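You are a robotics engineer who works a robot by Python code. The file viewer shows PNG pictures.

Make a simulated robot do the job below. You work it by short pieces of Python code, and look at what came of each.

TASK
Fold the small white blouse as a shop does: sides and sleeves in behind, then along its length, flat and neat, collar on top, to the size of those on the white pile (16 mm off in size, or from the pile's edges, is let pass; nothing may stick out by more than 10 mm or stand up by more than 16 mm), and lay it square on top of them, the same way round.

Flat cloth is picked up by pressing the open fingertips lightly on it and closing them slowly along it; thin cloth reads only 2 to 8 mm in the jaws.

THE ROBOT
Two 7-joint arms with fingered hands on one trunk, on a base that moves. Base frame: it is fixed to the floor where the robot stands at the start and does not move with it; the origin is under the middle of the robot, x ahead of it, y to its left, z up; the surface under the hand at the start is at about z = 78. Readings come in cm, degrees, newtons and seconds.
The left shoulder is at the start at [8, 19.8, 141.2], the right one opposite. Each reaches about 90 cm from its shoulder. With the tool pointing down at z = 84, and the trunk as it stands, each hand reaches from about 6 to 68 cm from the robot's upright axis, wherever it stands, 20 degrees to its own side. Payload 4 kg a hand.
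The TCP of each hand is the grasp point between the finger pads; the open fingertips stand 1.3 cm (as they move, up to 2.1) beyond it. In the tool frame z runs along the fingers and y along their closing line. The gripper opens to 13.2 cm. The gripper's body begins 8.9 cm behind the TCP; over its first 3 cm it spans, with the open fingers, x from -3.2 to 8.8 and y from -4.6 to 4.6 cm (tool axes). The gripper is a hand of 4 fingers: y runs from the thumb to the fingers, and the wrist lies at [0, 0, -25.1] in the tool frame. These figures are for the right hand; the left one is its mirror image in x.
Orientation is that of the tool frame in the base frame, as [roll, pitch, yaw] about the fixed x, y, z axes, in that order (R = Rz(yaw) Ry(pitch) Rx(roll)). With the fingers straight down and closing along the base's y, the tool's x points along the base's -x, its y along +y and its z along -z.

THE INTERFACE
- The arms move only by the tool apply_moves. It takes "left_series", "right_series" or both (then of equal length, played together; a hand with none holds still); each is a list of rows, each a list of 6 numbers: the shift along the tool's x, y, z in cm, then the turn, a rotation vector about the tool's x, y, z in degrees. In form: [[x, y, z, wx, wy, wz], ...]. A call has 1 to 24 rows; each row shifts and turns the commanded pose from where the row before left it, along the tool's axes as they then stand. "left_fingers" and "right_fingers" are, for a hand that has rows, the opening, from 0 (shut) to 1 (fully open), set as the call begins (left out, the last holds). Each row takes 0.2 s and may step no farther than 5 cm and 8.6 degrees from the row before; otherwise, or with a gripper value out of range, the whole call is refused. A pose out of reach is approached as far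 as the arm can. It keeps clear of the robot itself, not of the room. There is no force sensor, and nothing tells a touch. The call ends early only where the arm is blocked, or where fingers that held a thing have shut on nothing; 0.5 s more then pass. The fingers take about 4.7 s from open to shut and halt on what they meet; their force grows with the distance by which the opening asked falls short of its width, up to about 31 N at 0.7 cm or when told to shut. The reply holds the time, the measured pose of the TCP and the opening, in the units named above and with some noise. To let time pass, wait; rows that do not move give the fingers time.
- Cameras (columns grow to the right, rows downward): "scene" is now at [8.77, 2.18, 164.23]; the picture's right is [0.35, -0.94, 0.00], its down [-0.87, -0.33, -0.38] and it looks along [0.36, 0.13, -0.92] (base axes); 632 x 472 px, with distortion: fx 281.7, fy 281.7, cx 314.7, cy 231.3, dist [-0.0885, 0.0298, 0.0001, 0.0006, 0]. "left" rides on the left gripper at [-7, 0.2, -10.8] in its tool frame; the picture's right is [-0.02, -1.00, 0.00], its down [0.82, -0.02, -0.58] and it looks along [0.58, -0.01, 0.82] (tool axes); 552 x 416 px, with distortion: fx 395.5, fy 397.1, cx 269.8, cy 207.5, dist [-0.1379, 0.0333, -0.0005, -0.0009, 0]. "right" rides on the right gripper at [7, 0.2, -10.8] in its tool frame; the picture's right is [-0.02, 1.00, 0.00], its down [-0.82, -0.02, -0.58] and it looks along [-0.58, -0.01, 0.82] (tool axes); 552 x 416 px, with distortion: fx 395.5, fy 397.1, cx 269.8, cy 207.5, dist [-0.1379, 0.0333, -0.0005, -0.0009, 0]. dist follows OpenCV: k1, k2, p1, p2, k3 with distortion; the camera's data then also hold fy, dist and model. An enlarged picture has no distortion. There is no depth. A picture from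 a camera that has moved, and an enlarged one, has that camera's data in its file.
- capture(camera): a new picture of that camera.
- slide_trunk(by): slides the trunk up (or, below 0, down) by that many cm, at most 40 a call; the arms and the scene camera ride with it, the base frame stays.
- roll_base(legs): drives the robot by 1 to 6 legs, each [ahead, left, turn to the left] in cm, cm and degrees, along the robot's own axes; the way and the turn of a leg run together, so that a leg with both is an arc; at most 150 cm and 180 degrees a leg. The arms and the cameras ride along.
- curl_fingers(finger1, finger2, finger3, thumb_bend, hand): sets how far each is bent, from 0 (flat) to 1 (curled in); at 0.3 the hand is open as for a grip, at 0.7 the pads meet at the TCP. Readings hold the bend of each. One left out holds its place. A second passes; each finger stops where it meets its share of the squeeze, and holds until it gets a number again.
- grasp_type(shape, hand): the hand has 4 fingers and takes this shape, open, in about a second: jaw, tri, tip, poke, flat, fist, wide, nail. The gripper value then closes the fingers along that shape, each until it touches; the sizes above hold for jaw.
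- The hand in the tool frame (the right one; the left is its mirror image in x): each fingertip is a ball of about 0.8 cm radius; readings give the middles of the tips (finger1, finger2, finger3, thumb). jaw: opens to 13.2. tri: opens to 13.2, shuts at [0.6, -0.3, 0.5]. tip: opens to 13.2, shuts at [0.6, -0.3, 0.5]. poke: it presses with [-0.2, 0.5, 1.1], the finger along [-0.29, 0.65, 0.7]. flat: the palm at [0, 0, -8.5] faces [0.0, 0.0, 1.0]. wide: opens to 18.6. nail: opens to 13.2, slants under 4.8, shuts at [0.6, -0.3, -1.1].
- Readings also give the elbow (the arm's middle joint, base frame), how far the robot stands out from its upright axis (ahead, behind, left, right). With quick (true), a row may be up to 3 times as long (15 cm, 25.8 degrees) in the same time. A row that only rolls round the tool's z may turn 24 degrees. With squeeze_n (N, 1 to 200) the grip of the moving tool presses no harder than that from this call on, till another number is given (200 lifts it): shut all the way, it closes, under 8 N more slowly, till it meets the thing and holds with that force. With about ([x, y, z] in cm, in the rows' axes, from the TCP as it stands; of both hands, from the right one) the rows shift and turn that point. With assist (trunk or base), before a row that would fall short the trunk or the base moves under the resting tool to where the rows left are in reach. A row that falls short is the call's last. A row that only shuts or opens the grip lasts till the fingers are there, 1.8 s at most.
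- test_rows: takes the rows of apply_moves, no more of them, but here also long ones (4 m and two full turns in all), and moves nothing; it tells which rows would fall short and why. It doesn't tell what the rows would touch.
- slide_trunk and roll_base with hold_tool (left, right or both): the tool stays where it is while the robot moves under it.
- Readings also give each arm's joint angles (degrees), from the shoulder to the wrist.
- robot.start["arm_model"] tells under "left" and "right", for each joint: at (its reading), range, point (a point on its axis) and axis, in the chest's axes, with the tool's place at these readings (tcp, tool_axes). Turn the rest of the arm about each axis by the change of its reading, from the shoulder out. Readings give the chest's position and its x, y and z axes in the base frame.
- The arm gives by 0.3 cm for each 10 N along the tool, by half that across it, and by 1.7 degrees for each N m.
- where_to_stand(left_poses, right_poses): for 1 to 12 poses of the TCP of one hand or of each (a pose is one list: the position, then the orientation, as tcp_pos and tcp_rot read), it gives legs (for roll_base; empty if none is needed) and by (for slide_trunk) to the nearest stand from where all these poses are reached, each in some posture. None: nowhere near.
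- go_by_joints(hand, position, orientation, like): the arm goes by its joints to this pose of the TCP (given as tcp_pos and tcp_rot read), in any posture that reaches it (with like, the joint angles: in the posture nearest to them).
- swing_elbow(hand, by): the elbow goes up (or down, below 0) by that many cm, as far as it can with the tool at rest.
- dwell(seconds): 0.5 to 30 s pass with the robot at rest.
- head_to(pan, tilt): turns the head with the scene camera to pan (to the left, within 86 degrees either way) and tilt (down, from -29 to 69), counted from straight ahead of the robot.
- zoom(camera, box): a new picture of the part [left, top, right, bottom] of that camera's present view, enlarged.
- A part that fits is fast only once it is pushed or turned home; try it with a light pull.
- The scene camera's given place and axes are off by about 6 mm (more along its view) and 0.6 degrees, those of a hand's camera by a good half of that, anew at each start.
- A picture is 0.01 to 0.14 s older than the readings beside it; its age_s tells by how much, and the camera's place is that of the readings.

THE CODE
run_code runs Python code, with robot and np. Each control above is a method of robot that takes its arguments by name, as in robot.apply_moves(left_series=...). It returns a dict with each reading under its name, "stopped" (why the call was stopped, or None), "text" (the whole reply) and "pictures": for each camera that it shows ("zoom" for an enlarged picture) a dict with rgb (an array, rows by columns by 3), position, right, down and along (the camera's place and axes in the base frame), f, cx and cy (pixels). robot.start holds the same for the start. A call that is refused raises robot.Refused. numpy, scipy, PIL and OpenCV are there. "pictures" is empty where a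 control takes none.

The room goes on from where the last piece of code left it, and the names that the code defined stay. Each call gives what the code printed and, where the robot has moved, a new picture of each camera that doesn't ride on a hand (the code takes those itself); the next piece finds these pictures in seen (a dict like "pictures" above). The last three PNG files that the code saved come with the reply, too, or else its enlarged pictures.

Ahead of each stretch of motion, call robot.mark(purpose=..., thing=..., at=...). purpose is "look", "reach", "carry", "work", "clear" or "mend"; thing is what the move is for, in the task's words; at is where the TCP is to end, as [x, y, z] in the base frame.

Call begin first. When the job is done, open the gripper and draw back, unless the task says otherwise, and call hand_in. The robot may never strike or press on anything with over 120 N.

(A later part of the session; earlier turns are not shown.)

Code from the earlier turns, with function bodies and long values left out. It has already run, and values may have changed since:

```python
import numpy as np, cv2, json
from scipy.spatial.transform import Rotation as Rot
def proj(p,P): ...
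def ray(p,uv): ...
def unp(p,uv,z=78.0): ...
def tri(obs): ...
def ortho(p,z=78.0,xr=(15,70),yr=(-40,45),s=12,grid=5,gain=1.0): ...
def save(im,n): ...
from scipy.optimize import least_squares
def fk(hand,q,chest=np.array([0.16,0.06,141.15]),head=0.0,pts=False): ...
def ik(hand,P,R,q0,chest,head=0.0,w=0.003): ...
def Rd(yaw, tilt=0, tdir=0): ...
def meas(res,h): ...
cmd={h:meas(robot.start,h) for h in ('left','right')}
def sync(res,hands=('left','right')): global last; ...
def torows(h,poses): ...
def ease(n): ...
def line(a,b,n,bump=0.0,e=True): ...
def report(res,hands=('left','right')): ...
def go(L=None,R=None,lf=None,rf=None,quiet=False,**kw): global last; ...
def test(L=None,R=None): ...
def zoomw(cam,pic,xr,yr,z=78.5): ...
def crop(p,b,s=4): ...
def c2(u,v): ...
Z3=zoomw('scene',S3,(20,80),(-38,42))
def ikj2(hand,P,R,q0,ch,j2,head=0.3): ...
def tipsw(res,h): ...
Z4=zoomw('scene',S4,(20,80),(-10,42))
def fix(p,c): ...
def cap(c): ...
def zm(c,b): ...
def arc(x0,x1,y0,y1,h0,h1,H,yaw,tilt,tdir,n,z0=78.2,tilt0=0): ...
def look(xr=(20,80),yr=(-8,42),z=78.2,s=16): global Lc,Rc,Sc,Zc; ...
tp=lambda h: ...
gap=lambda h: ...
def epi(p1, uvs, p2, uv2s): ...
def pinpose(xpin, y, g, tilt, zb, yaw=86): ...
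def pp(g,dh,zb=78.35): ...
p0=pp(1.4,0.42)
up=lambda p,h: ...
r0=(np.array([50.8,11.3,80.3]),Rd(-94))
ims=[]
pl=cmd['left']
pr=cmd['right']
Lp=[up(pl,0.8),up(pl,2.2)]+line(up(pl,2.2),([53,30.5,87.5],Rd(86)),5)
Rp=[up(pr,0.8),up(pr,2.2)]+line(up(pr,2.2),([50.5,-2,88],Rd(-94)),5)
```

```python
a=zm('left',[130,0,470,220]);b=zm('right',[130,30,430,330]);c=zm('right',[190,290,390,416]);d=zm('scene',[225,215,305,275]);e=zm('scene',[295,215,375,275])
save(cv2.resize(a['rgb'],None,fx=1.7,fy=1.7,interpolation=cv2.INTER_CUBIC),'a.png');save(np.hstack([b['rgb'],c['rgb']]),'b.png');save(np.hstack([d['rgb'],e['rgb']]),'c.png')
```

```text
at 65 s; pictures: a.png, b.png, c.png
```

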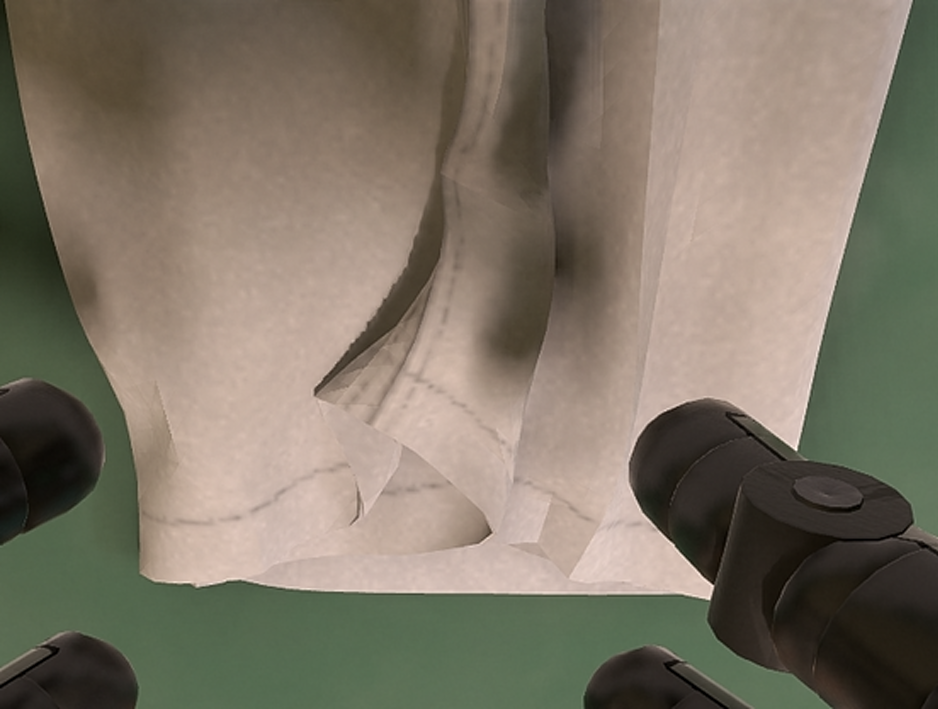

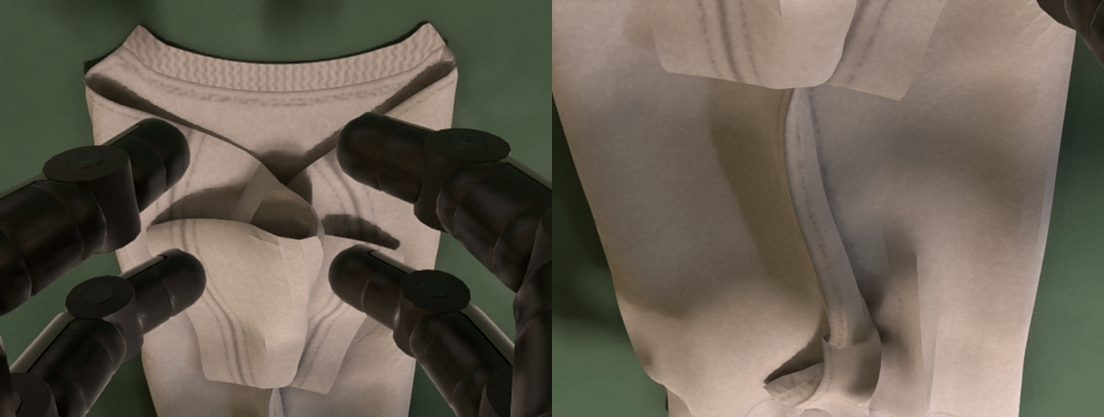

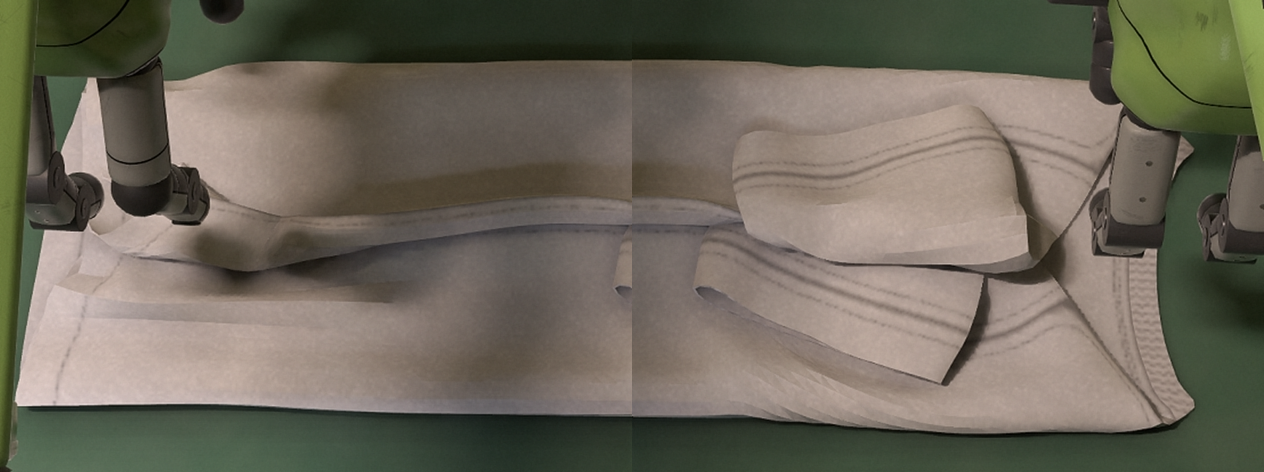

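```python
def apply6(p,v):
    p=dict(p); B=np.stack([p['right'],p['down'],p['along']],1)
    B2=B@Rot.from_rotvec(np.radians(v[3:])).as_matrix()
    p['position']=p['position']+B@v[:3]; p['right'],p['down'],p['along']=B2.T
    return p
cs=[(Z3,(34.65,35.0),(34.7,34.4)),(Z3,(34.9,13.4),(34.65,12.2)),(Z4,(44.3,-3.8),(44.45,-5.35)),(Z4,(54.8,-4.3),(55.05,-5.8)),(Z4,(66.1,12.1),(66.55,11.0)),(Zc,(70.0,31.75),(70.55,30.76)),(Z3,(56.8,-14.2),(57.1,-15.6))]
def fres(v):
    o=[]
    for p,s_,t_ in cs:
        uv=proj(p,np.array([*s_,78.2]))[0]; o+=list(unp(apply6(p,v),uv,78.3)[:2]-t_)
    return np.r_[o,0.15*v[:3]/np.array([.5,.5,1]),0.15*v[3:]/0.5]
SV=least_squares(fres,np.zeros(6)).x; print(SV,fres(SV)[:14])
_fix=fix
def fix(p,c): return apply6(p,SV) if c=='scene' else _fix(p,c)
def zoomw(cam,pic,xr,yr,z=78.5):
    uv,_=proj(pic,np.array([[x,y,z] for x in xr for y in yr])); H,W=pic['rgb'].shape[:2]
    return zm(cam,[int(max(0,uv[:,0].min())),int(max(0,uv[:,1].min())),int(min(W,uv[:,0].max())),int(min(H,uv[:,1].max()))])
from scipy.ndimage import gaussian_filter as gf
def sweep(p1,p2,xr,yr,zs,s=12,sig=7):
    sc=[]
    for zz in zs:
        I=[]
        for p in (p1,p2):
            g=ortho(p,z=zz,xr=xr,yr=yr,s=s,grid=0).astype(float).mean(2); g=np.log(g+5); I.append(gf(g,1.2)-gf(g,5))
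        n=gf(I[0]*I[1],sig)/np.sqrt(gf(I[0]**2,sig)*gf(I[1]**2,sig)+1e-9); sc.append(n)
    sc=np.array(sc); return np.array(zs)[sc.argmax(0)],sc.max(0)
def showh(H,C,xr,yr,z0,z1,s=12,th=0.5,step=2):
    im=cv2.applyColorMap(np.clip((H-z0)/(z1-z0)*255,0,255).astype('uint8'),cv2.COLORMAP_JET)[...,::-1].copy(); im[C<th]=60
    im=cv2.resize(im,None,fx=2,fy=2,interpolation=cv2.INTER_NEAREST)
    for i in range(s,H.shape[0],s*step):
        for j in range(s,H.shape[1],s*step):
            if C[i,j]>=th: cv2.putText(im,'%.1f'%(H[i,j]-z0),(2*j-14,2*i+4),0,0.45,(0,0,0),1)
    return im
dS=zm('scene',[225,215,305,275]);eS=zm('scene',[295,215,375,275])
zs=np.arange(77.6,82.6,0.1)
H1,C1=sweep(eS,b,(41,61),(-7,17),zs);H2,C2=sweep(dS,a,(41,61),(24,39),zs);H3,C3=sweep(dS,c,(41,61),(14,34),zs)
save(np.hstack([showh(H2,C2,0,0,78,82),showh(H3,C3,0,0,78,82),showh(H1,C1,0,0,78,82)]),'a.png')
save(np.hstack([ortho(dS,z=79.5,xr=(41,61),yr=(24,39),s=24),ortho(dS,z=79.5,xr=(41,61),yr=(14,34),s=24),ortho(eS,z=79.5,xr=(41,61),yr=(-7,17),s=24)]),'b.png')
```

```text
[ 0.54 -0.16 -1.29  0.06  0.38  0.08] [-0.07 -0.14  0.16  0.17 -0.01  0.18  0.06  0.07  0.06 -0.11 -0.09  0.07 -0.1  -0.18]
at 65 s; pictures: a.png, b.png
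```

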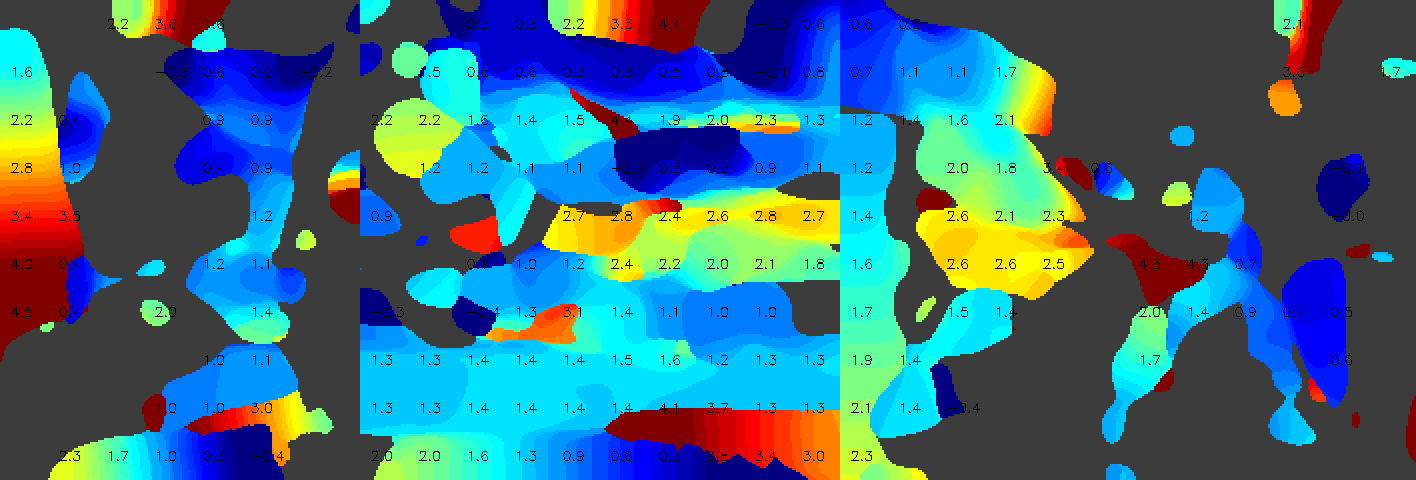

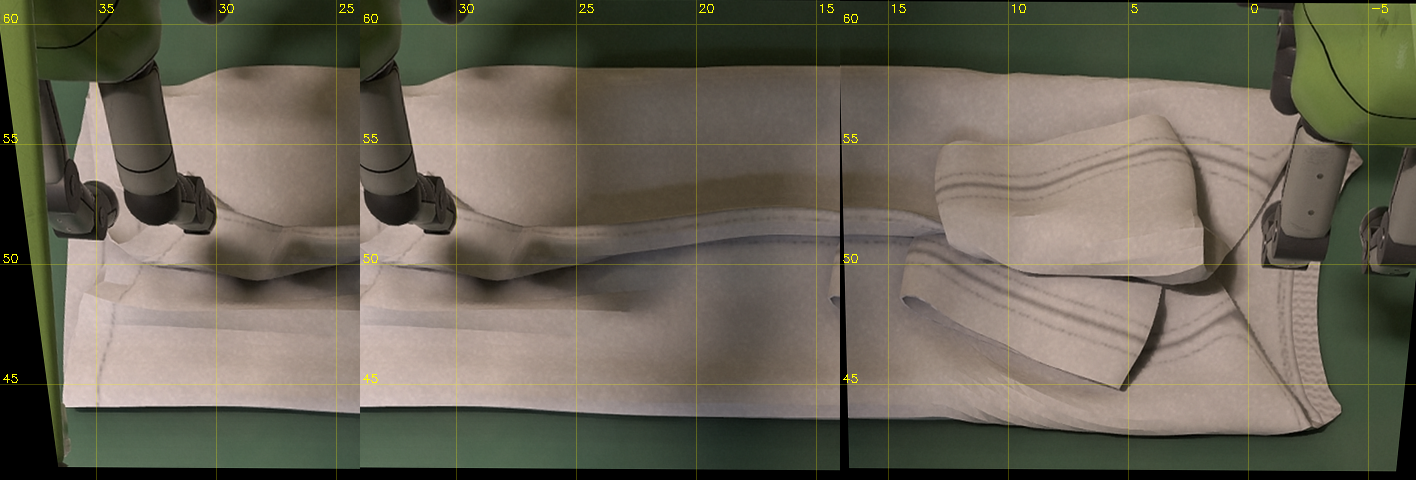

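```python
robot.mark(purpose='work',thing='press the far flap edge of the white blouse flat',at=[49.6,25.7,79.8])
RL=Rd(88);RR=Rd(-93)
def P_(pts,y,R): return [(np.array([x,y,z_],float),R) for x,z_ in pts]
Lp=line(cmd['left'],([53.6,18.7,83],RL),7,e=False)+P_([(53.5,81.6),(53.2,81.0),(52.3,81.0),(51.4,80.7),(50.9,80.2),(50.8,79.8),(50.8,79.8)],18.7,RL)
Rp=line(cmd['right'],([50.5,1.5,83],RR),4,e=False)+P_([(50.5,81.3),(50.5,80.2),(50.5,79.75)],1.5,RR); Rp+=[Rp[-1]]*7
res=go(Lp,Rp,lf=0)
Lp=P_([(50.8,80.8)],18.7,RL)+P_([(51.3,82.5)],19.8,RL)+P_([(52.3,83)],23,RL)+P_([(52.9,82.2),(52.7,81.0),(51.6,81.0),(50.6,80.7),(49.9,80.2),(49.6,79.8),(49.6,79.8),(49.6,80.8)],25.7,RL)+P_([(50.5,83)],26.5,RL)+P_([(52.5,85)],28.5,RL)+P_([(54,86)],30,RL)
res=go(Lp,None)
look(xr=(35,75))
a=zm('left',[130,0,470,220]);save(np.hstack([cv2.resize(a['rgb'],(626,472)),zm('scene',[225,215,315,275])['rgb']]),'b.png')
```

```text
left pos [50.79 18.55 80.02] d [-0.01 -0.15  0.22] drot [-0.1  0.  -0.1] w 0.0 tips [ 0.52  0.71  0.49  0.72 -0.39  0.6  -0.31  0.48] q [ -21.  -22.   55.   65.   42. -122.   62.]
right pos [50.4   1.46 79.86] d [-0.1  -0.04  0.11] drot [ 0.1 -0.4  0.1] w 3.31 tips [ 2.38  0.58  2.42  0.55 -2.39  0.48 -2.47  0.42] q [-15. -32.  68.  58. 142. 116. -21.]
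t 68.2 stopped None chest [8.59, 12.16, 131.69]
left pos [53.95 29.94 86.12] d [-0.05 -0.06  0.12] drot [-0.2  0.1 -0.1] w 0.0 tips [ 0.56  0.64  0.49  0.55 -0.54  0.53 -0.39  0.56] q [  -3.  -24.   66.   65.   51. -135.   52.]
t 71.6 stopped None chest [8.66, 12.21, 131.68]
at 72 s; pictures: scene, a.png, c.png, b.png
```

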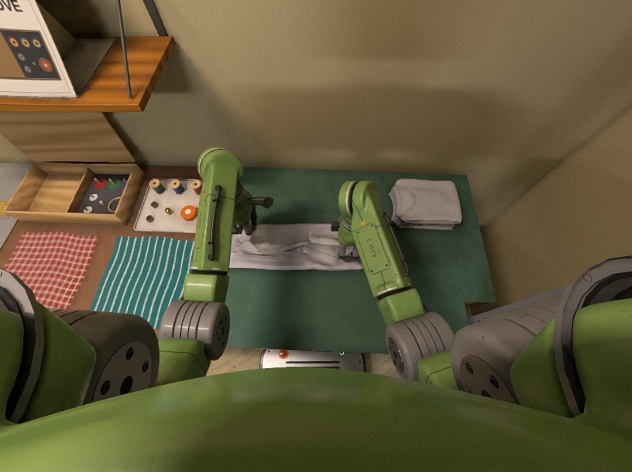

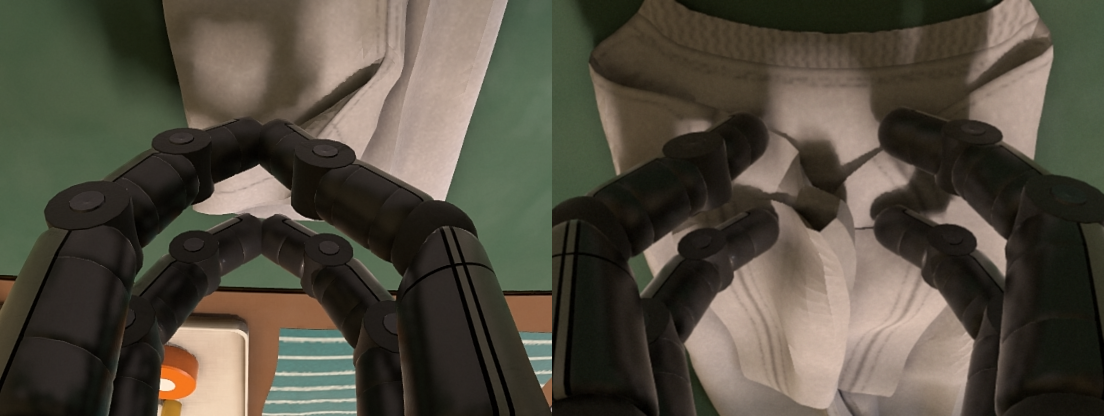

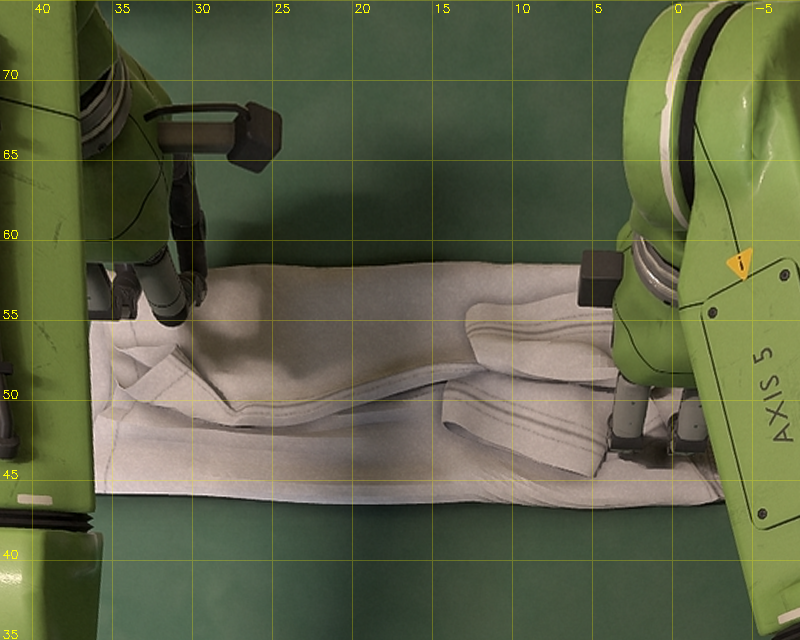

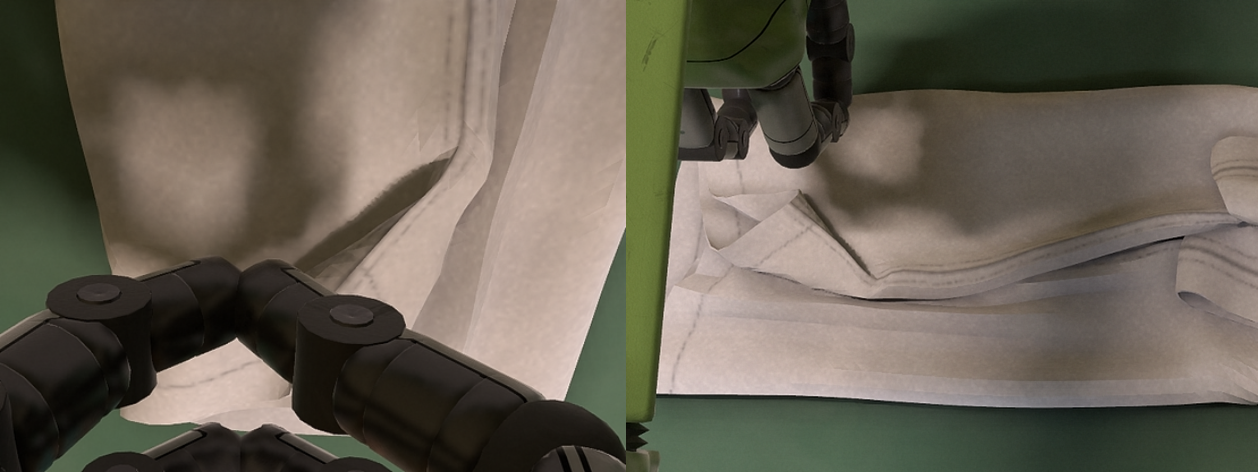

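```python
robot.mark(purpose='work',thing='turn the dog-eared hem corner of the white blouse flat',at=[48.3,31,79.9])
pts=[(55.2,29,84),(55.8,28.7,81.8),(55.6,28.7,80.4),(54.3,29.1,80.3),(53,29.5,80.5),(51.8,29.9,80.9),(50.6,30.3,81.2),(49.5,30.7,81.1),(48.7,30.9,80.6),(48.3,31,80.1),(48.3,31,79.85),(48.3,31,79.85),(48.3,31,81),(49,31.5,83),(51,32,85),(53,32,86.5)]
res=go([(np.array(p,float),RL) for p in pts],None)
look(xr=(35,75))
a=zm('left',[130,0,470,220]);save(np.hstack([cv2.resize(a['rgb'],(626,472)),zm('scene',[225,215,315,275])['rgb']]),'b.png')
```

```text
left pos [53.02 31.88 86.59] d [ 0.02 -0.12  0.09] drot [-0.1  0.2 -0.1] w 0.0 tips [ 0.56  0.64  0.49  0.55 -0.54  0.53 -0.34  0.41] q [   0.  -27.   69.   65.   51. -136.   49.]
t 75.5 stopped None chest [8.68, 12.19, 131.69]
at 76 s; pictures: scene, a.png, c.png, b.png
```

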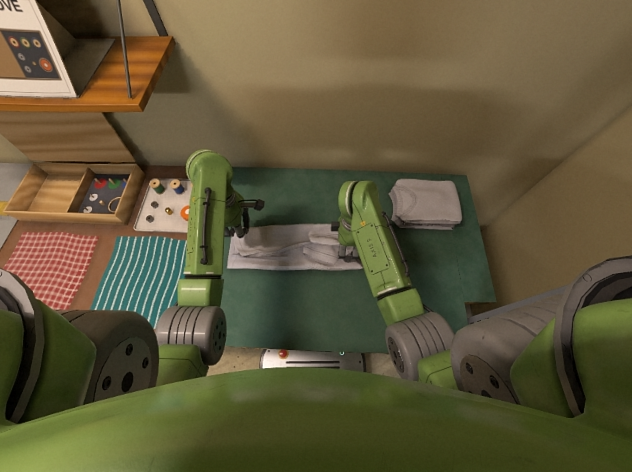

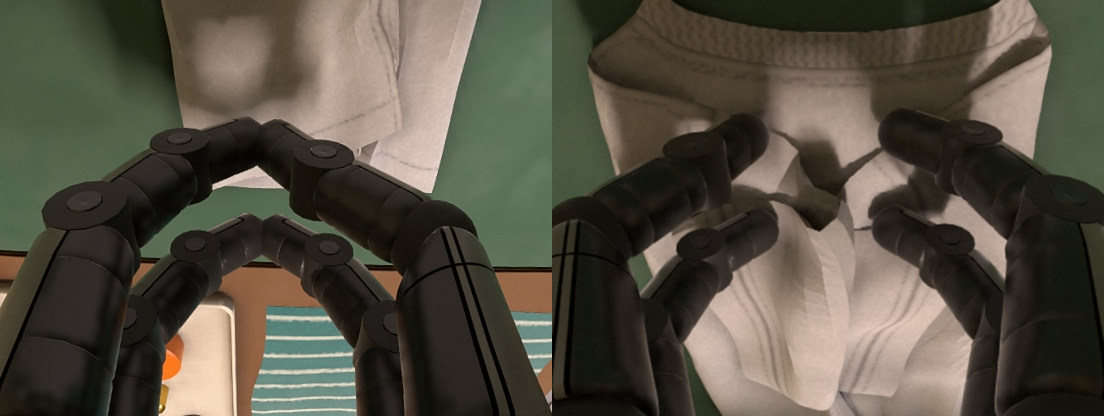

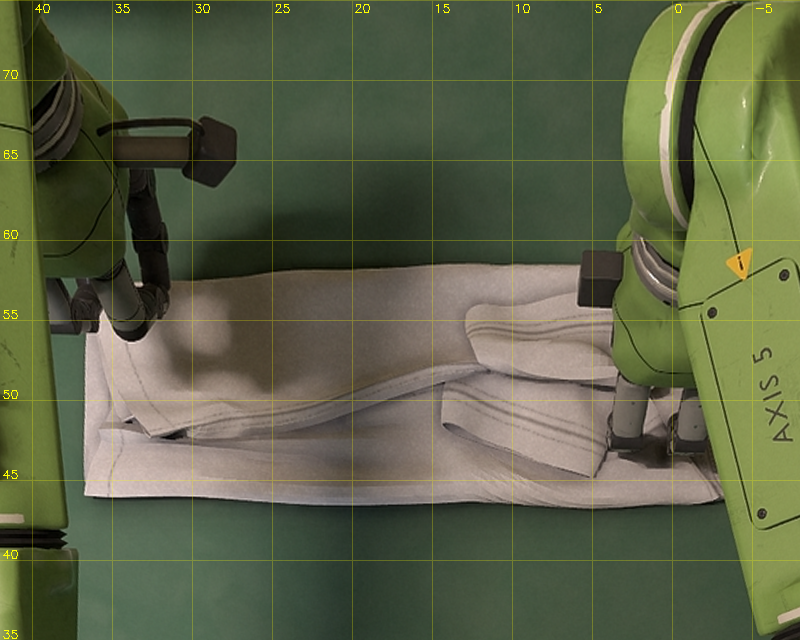

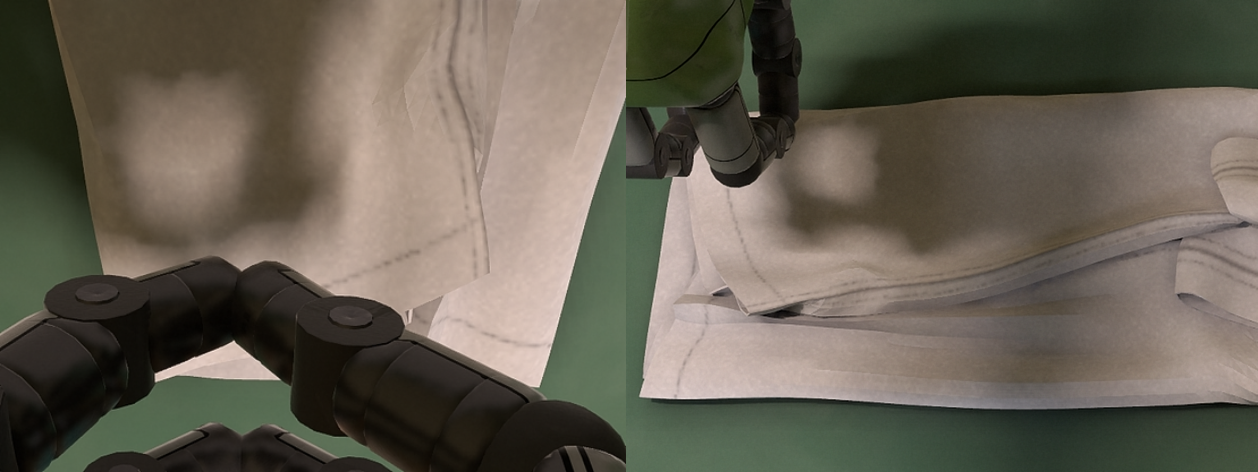

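```python
robot.mark(purpose='reach',thing='hem of the white blouse',at=[50.7,34,79.7])
Lp=line(cmd['left'],([50.7,34.2,82.3],Rd(0,4.5,-90)),14)
test(Lp)
res=go(Lp,None,lf=3.2/13.2)
Lc=cap('left');save(np.hstack([Lc['rgb'],cv2.resize(ortho(Lc,z=78.5,xr=(44,62),yr=(24,42),s=24,grid=1),(416,416))]),'a.png')
save(ortho(Lc,z=78.4,xr=(44,62),yr=(24,42),s=40,grid=2),'b.png')
print(tipsw(res,'left'))
```

```text
every row is in reach
left fingertips at the last pose, as now bent (base frame): [[48.9, 33.5, 81.9], [52.5, 33.6, 81.9], [52.5, 34.6, 81.9], [48.9, 34.5, 82.0]]
left pos [50.67 34.13 82.43] d [-0.03 -0.07  0.13] drot [0.1 0.1 0.1] w 3.32 tips [ 2.39  0.51  2.39  0.52 -2.38  0.44 -2.42  0.46] q [   7.  -23.   49.   80.   56. -136.  -44.]
t 79.1 stopped None chest [8.62, 12.21, 131.41]
[[48.83 31.7  82.11]
 [52.47 31.71 82.09]
 [52.42 36.47 81.81]
 [48.83 36.5  81.79]]
at 79 s; pictures: scene, a.png, b.png
```

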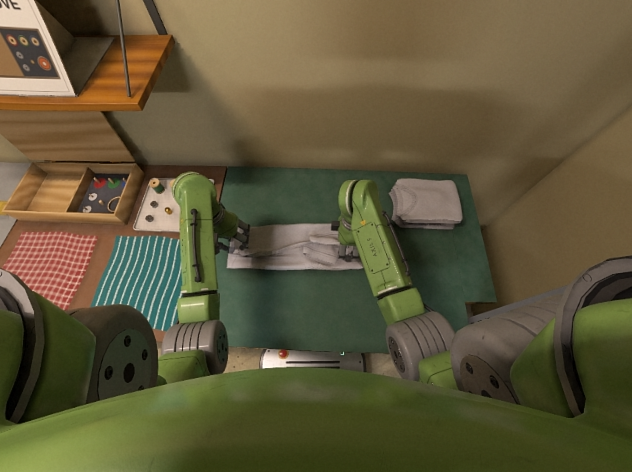

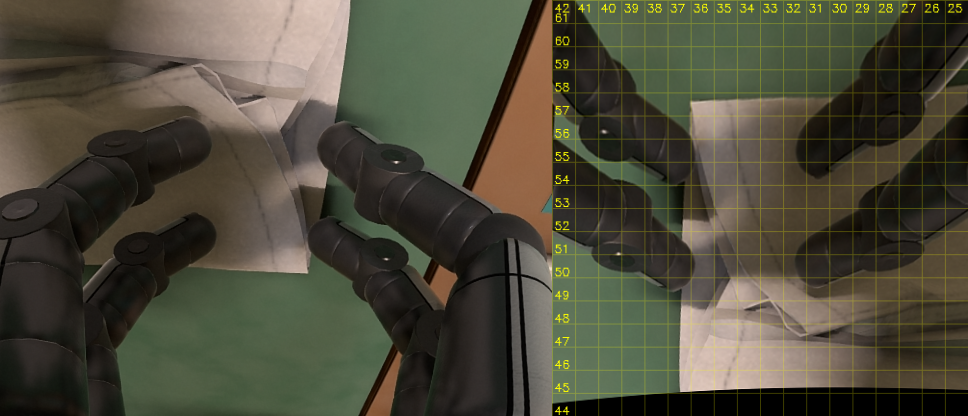

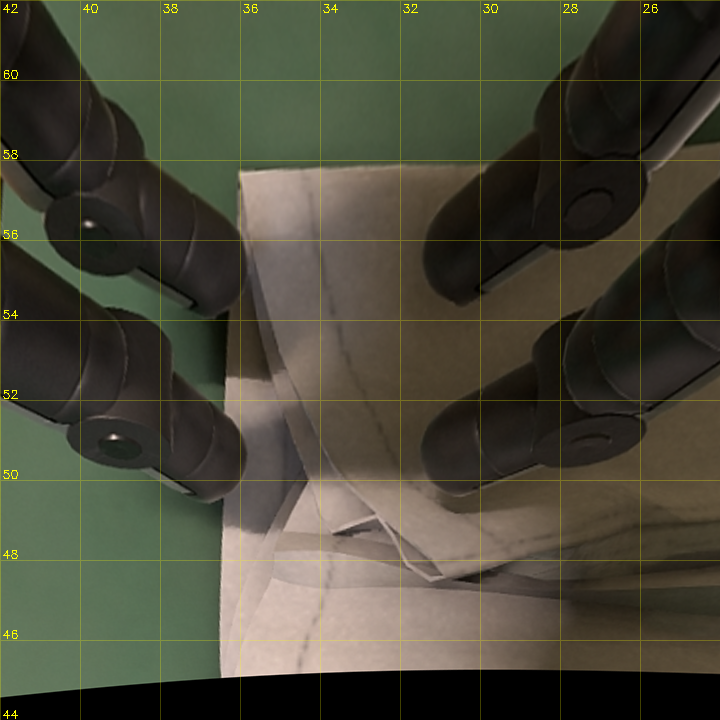

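```python
R_=Rd(0,5,-90)
res=go([([51.0,33.8,81],R_),([51.1,33.75,80.1],R_),([51.1,33.75,79.55],R_),([51.1,33.75,79.55],R_)],None)
i1=cap('left')['rgb']
Lp=[([51.1,33.75-s_,79.55],Rd(0,t_,-90)) for s_,t_ in zip([0.6,1.0,1.25,1.3,1.3,1.3],[6,7.5,9,10,10,10])]
res=go(Lp,None,lf=0); print(gap('left'))
Lc=cap('left');save(np.hstack([i1,Lc['rgb']]),'a.png')
save(zm('scene',[225,215,315,275])['rgb'],'b.png')
```

```text
left pos [51.06 33.68 79.79] d [-0.04 -0.07  0.24] drot [ 0.1  0.2 -0. ] w 3.3 tips [ 2.39  0.51  2.39  0.52 -2.38  0.44 -2.42  0.46] q [   7.  -21.   45.   78.   51. -128.  -50.]
t 80.0 stopped None chest [8.6, 12.2, 131.8]
left pos [51.17 32.4  79.93] d [ 0.07 -0.05  0.38] drot [-0.1 -0.1 -0. ] w 0.0 tips [ 1.23  0.59  1.02  0.76 -1.07  0.73 -0.97  0.62] q [   8.  -21.   45.   77.   56. -128.  -50.]
t 81.7 stopped None chest [8.57, 12.2, 131.79]
(np.float64(2.2), np.float64(2.09))
at 82 s; pictures: scene, a.png, b.png
```

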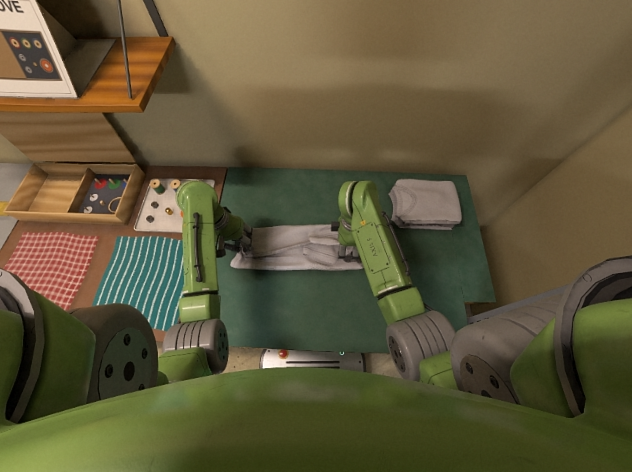

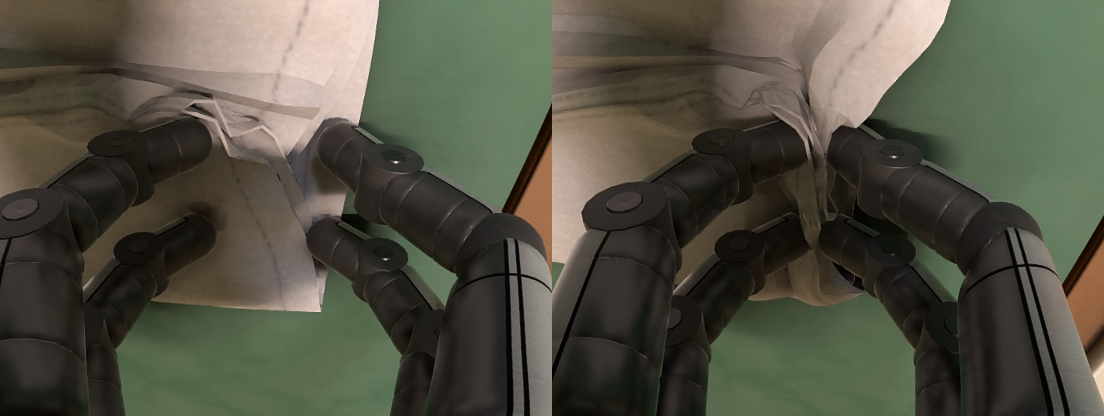

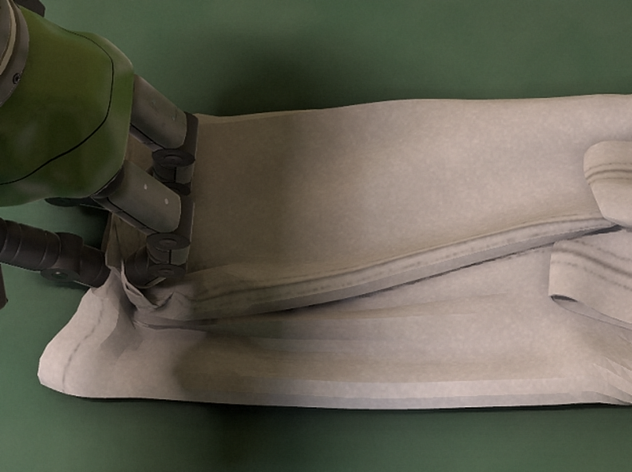

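```python
robot.mark(purpose='work',thing='fold the white blouse along its length, hem to collar',at=[50.7,1.2,83])
N=24
LA=[]
for t in ease(N):
    th=np.pi*t; c_=(1-np.cos(th))/2
    p=np.array([51.1-0.4*c_,32.35+(1.6-32.35)*c_,78.2+1.1*(1-c_)+4.4*c_+(14.3-2.75)*np.sin(th)**1.1])
    R_=Rd(-2*t,10-30*t,-90); LA.append((p-0.5*R_[:,2],R_))
pr=cmd['right']
RA=[pr]*6+[up(pr,0.8),up(pr,2.5)]+line(up(pr,2.5),([62,-25,91],Rd(-93)),10,bump=2.0); RA+=[RA[-1]]*(N-len(RA))
for (p,R1),(q_,R2) in zip(LA,RA): print(p,q_,round(min(np.linalg.norm((p-k*R1[:,2])-(q_-m*R2[:,2])) for k in range(0,36,3) for m in range(0,36,3)),1))
test(LA,RA)
```

```text
[51.1  32.39 80.44] [50.5   1.5  79.75] 30.9
[51.1  32.23 81.32] [50.5   1.5  79.75] 30.8
[51.09 31.91 82.4 ] [50.5   1.5  79.75] 30.4
[51.09 31.38 83.65] [50.5   1.5  79.75] 29.9
[51.08 30.59 85.03] [50.5   1.5  79.75] 29.1
[51.06 29.5  86.49] [50.5   1.5  79.75] 28.0
[51.04 28.09 87.97] [50.5   1.5  80.55] 26.6
[51.02 26.35 89.4 ] [50.5   1.5  82.25] 24.9
[51.   24.3  90.69] [51.22 -0.15 83.18] 24.4
[50.97 22.   91.76] [52.2  -2.42 84.44] 23.6
[50.93 19.52 92.54] [53.41 -5.21 85.89] 23.3
[50.9  16.93 93.  ] [54.79 -8.38 87.35] 23.2
[50.87 14.35 93.09] [ 56.25 -11.75  88.62] 23.3
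[50.83 11.86 92.84] [ 57.71 -15.12  89.58] 23.5
[50.8   9.56 92.25] [ 59.09 -18.29  90.21] 23.8
[50.78  7.52 91.4 ] [ 60.3  -21.08  90.6 ] 24.1
[50.76  5.78 90.34] [ 61.28 -23.35  90.84] 24.3
[50.74  4.36 89.16] [ 62. -25.  91.] 24.1
[50.72  3.27 87.92] [ 62. -25.  91.] 22.6
[50.71  2.48 86.71] [ 62. -25.  91.] 21.3
[50.71  1.95 85.57] [ 62. -25.  91.] 20.4
[50.7   1.63 84.56] [ 62. -25.  91.] 19.7
[50.7   1.47 83.71] [ 62. -25.  91.] 19.2
[50.7   1.43 83.07] [ 62. -25.  91.] 18.9
every row is in reach
left fingertips at the last pose, as now bent (base frame): [[48.9, 0.8, 82.4], [52.5, 0.8, 82.3], [52.5, 2.3, 82.9], [48.9, 2.5, 82.9]]
right fingertips at the last pose, as now bent (base frame): [[59.4, -26.7, 90.5], [59.6, -23.1, 90.4], [64.5, -23.4, 90.5], [64.3, -27.0, 90.5]]
at 82 s; pictures: scene
```

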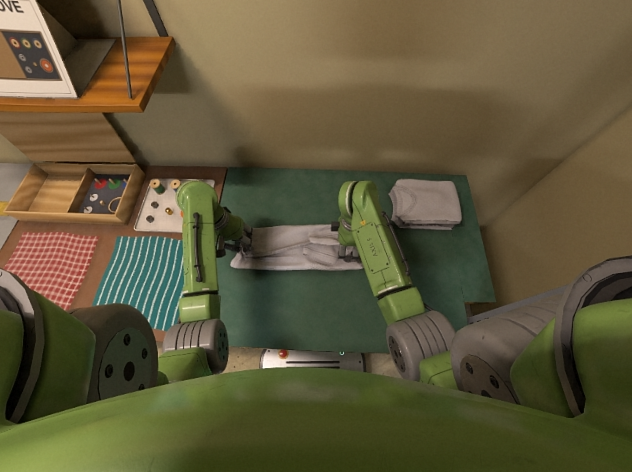

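```python
res=go(LA,RA)
if res['stopped']: sync(res)
print(gap('left'))
look(xr=(35,80),yr=(-36,26),z=80,s=15)
save(zm('scene',[275,205,385,287])['rgb'],'b.png')
```

```text
left pos [50.72  1.3  83.24] d [ 0.02 -0.13  0.17] drot [-0.1 -0.2 -0. ] w 0.0 tips [ 0.69  0.56  0.69  0.6  -0.8   0.58 -0.93  0.65] q [ -49.   16.   44.   28.   34. -130.    3.]
right pos [ 61.89 -25.06  90.96] d [-0.11 -0.06 -0.04] drot [-0.  -0.2  0.1] w 3.39 tips [ 2.38  0.58  2.43  0.48 -2.51  0.44 -2.47  0.42] q [ 21.   2.  70.  29. 136. 126. -62.]
t 88.1 stopped None chest [8.78, 11.96, 132.37]
(np.float64(1.62), np.float64(1.49))
at 88 s; pictures: scene, a.png, c.png, b.png
```

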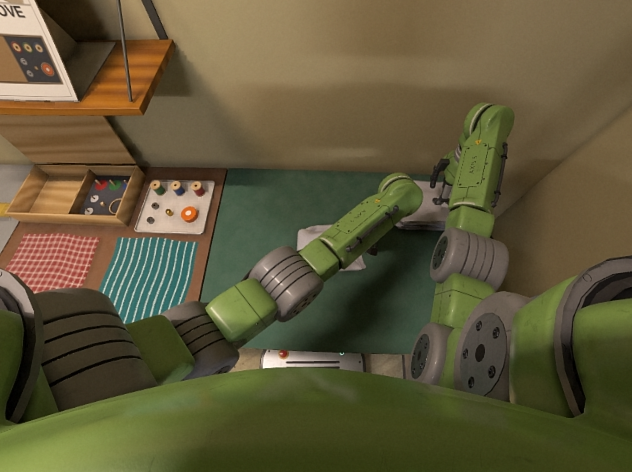

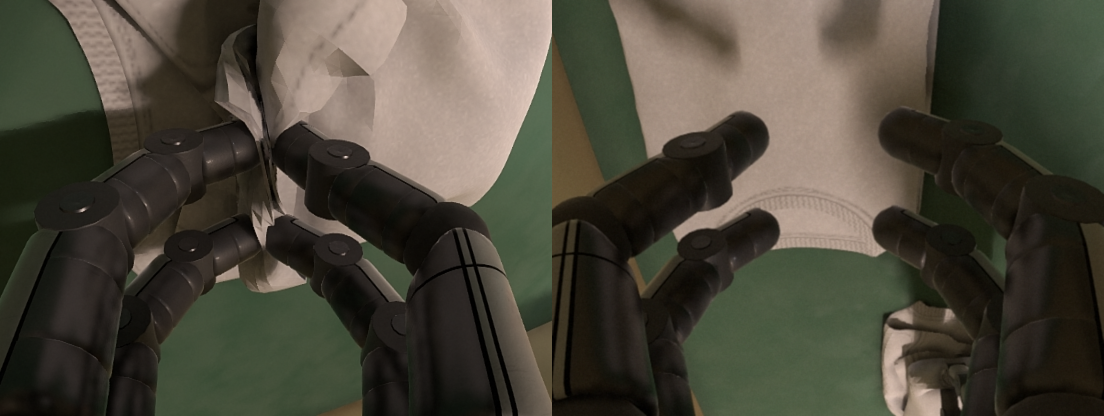

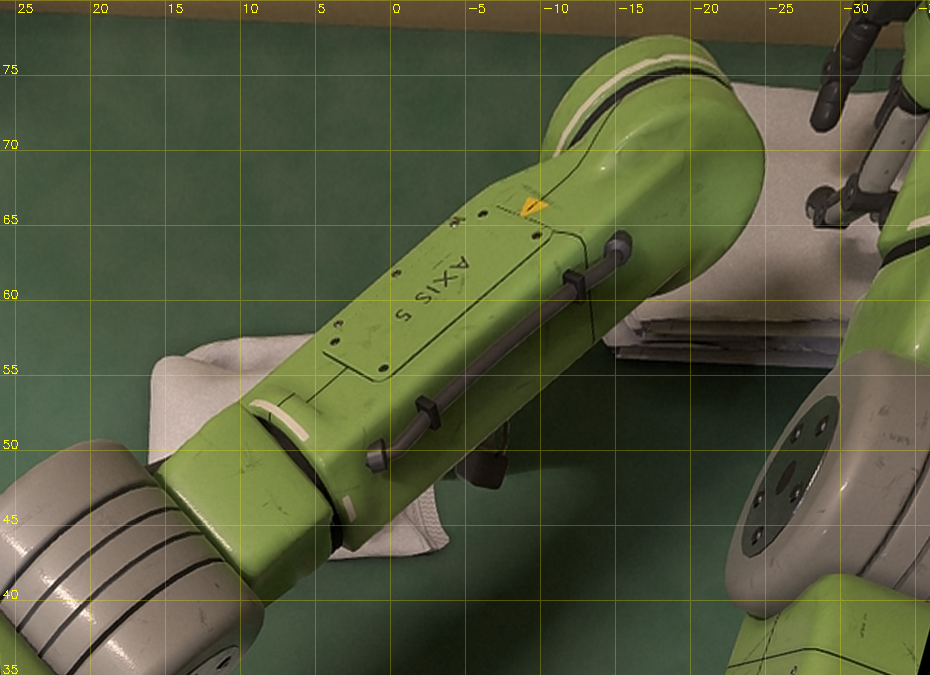

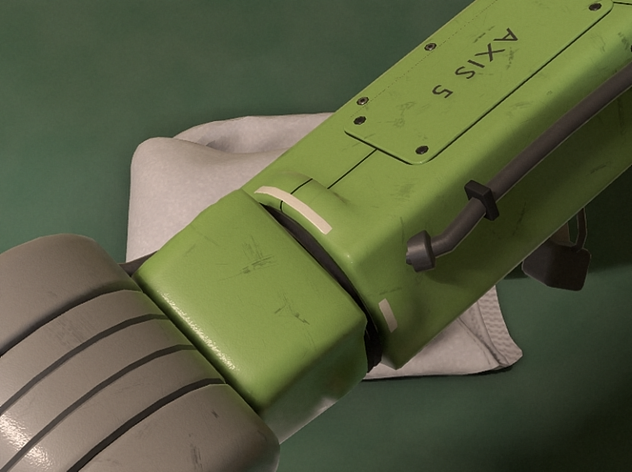

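```python
a=zm('right',[310,285,450,416]);save(a['rgb'],'a.png')
save(np.hstack([ortho(Lc,z=78.5,xr=(42,62),yr=(-8,20),s=22,grid=2),ortho(Rc,z=82.3,xr=(54,74),yr=(-32,-10),s=22,grid=2)]),'b.png')
RP=Rc; RPz=zm('right',[40,0,400,270]); save(cv2.resize(RPz['rgb'],None,fx=1.7,fy=1.7,interpolation=cv2.INTER_CUBIC),'c.png')
```

```text
at 88 s; pictures: a.png, b.png, c.png
```

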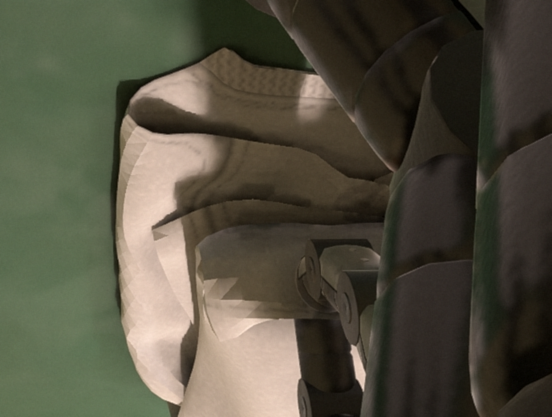

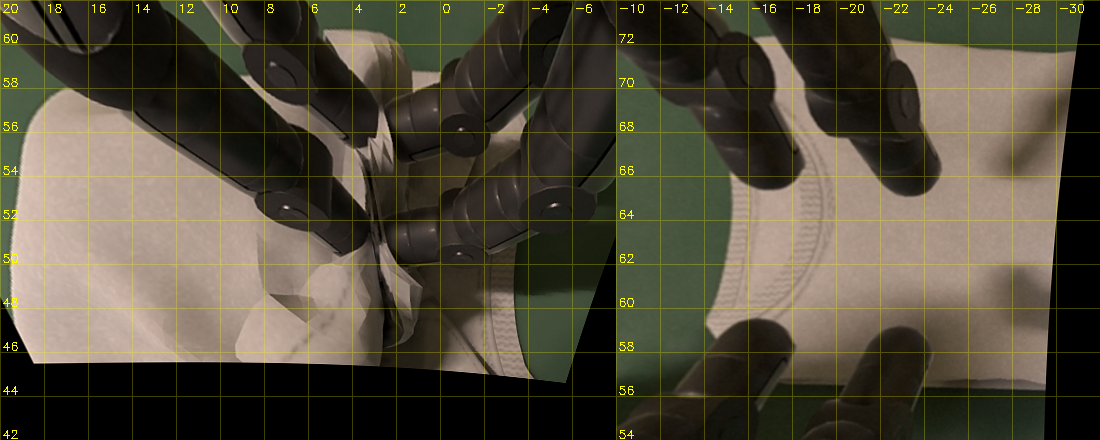

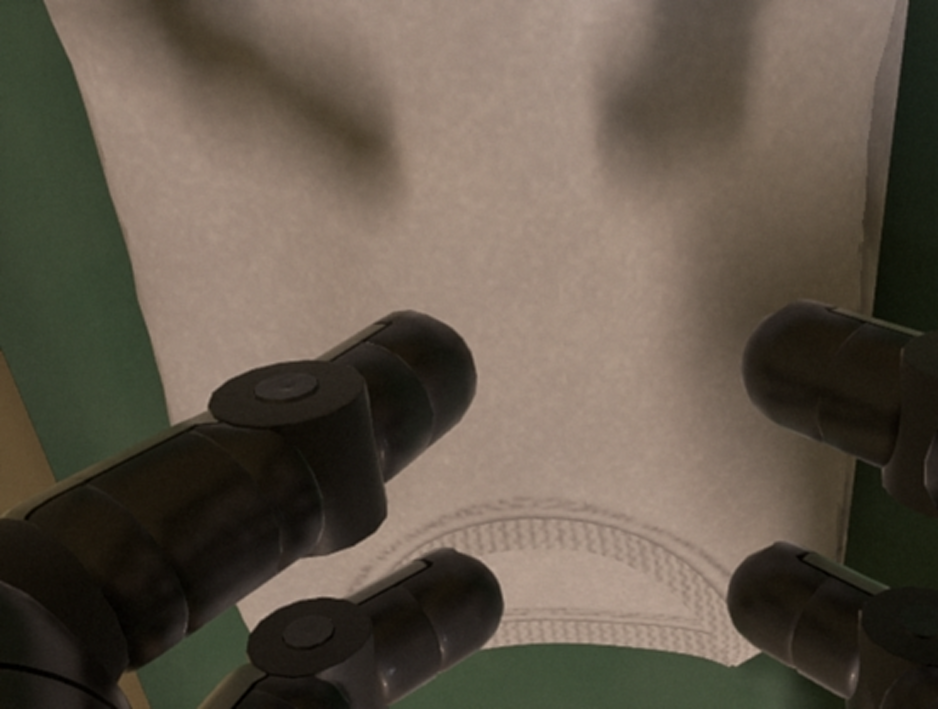

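```python
robot.mark(purpose='clear',thing='hem of the white blouse',at=[50.7,6,89])
Lp=[([50.7,1.3,82.4],Rd(-2,22,90)),([50.7,1.1,82.0],Rd(-2,22,90))]
go(Lp,None,quiet=True)
Lp=[([50.7,0.6,82.0],Rd(-2,21,90)),([50.7,0.1,82.0],Rd(-2,18,90)),([50.7,-0.5,82.0],Rd(-2,15,90)),([50.7,-1.2,82.1],Rd(-2,12,90)),([50.7,-2.0,82.4],Rd(-2,9,90)),([50.7,-2.6,83.5],Rd(-2,6,90)),([50.7,-2.5,85.5],Rd(-2,3,90)),([50.7,-1,87.5],Rd(-2)),([50.7,1.5,89],Rd(-2)),([50.7,4,89.5],Rd(-2))]
res=go(Lp,None,lf=3.3/13.2)
look(xr=(35,80),yr=(-36,26),z=80,s=15)
a=zm('right',[310,285,450,416]);b=zm('left',[100,0,552,330]);save(np.hstack([a['rgb'],b['rgb']]),'b.png')
```

```text
left pos [50.72  3.94 89.64] d [ 0.02 -0.06  0.14] drot [ 0.1 -0.  -0.1] w 3.43 tips [ 2.54  0.54  2.52  0.47 -2.55  0.47 -2.48  0.45] q [ -39.   -9.   68.   46.   49. -133.   -4.]
t 91.6 stopped None chest [8.76, 12.04, 132.37]
at 92 s; pictures: scene, a.png, c.png, b.png
```

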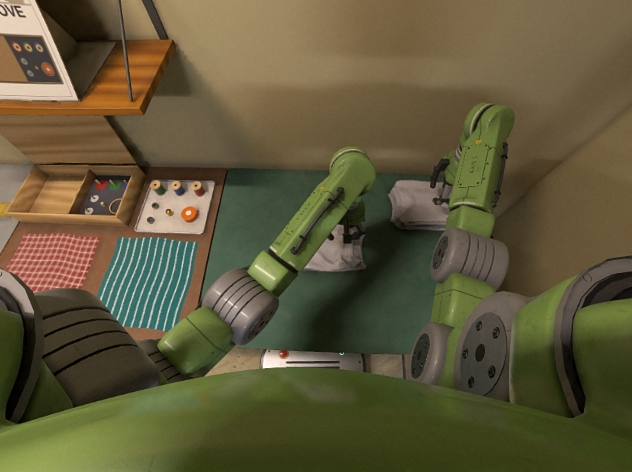

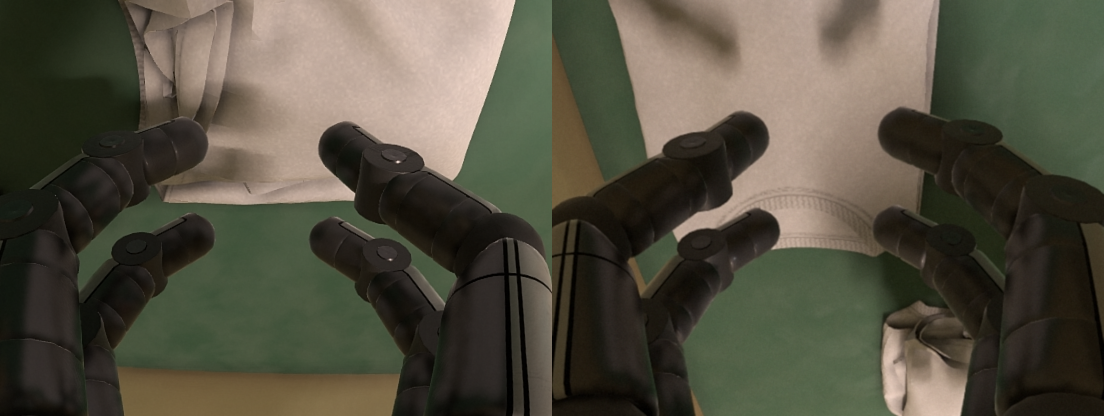

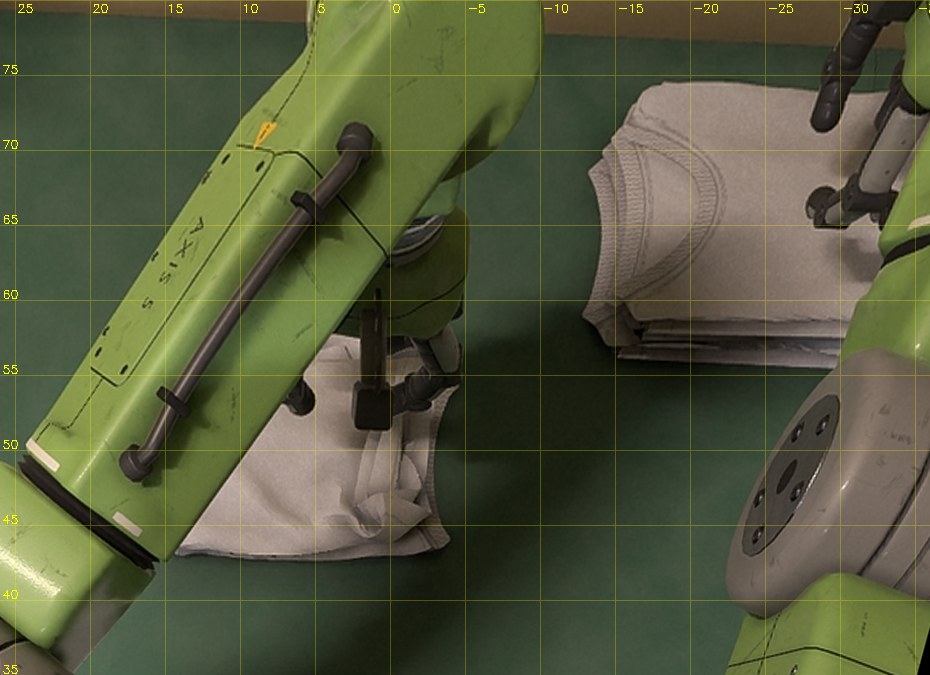

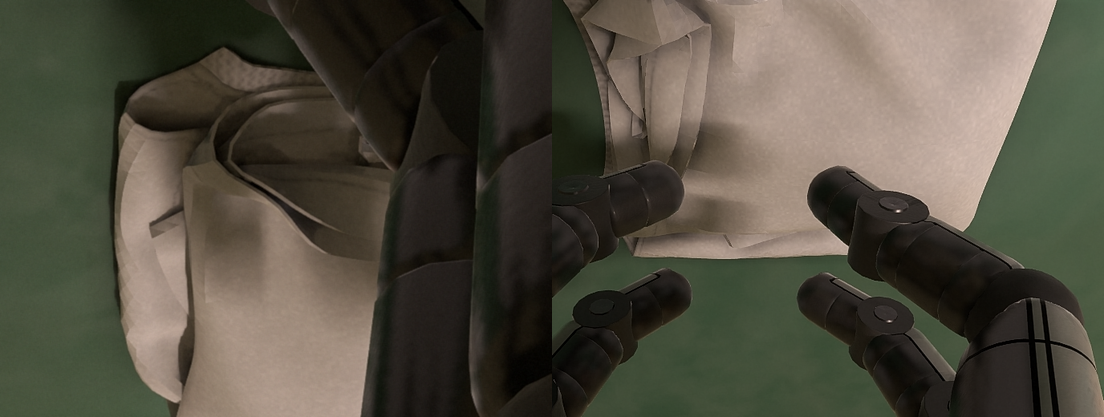

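```python
d=zm('scene',[318,232,372,274]);b=zm('left',[110,0,290,135])
save(cv2.resize(np.clip(d['rgb']*1.3,0,255).astype('uint8'),None,fx=1.5,fy=1.5,interpolation=cv2.INTER_CUBIC),'a.png');save(cv2.resize(np.clip(b['rgb']*1.3,0,255).astype('uint8'),None,fx=1.5,fy=1.5,interpolation=cv2.INTER_CUBIC),'b.png')
save(np.hstack([ortho(Lc,z=81,xr=(41,61),yr=(-7,19),s=24,grid=2,gain=1.2),ortho(d,z=81,xr=(41,61),yr=(-7,11),s=24,grid=2,gain=1.3)]),'c.png')
```

```text
at 92 s; pictures: a.png, b.png, c.png
```

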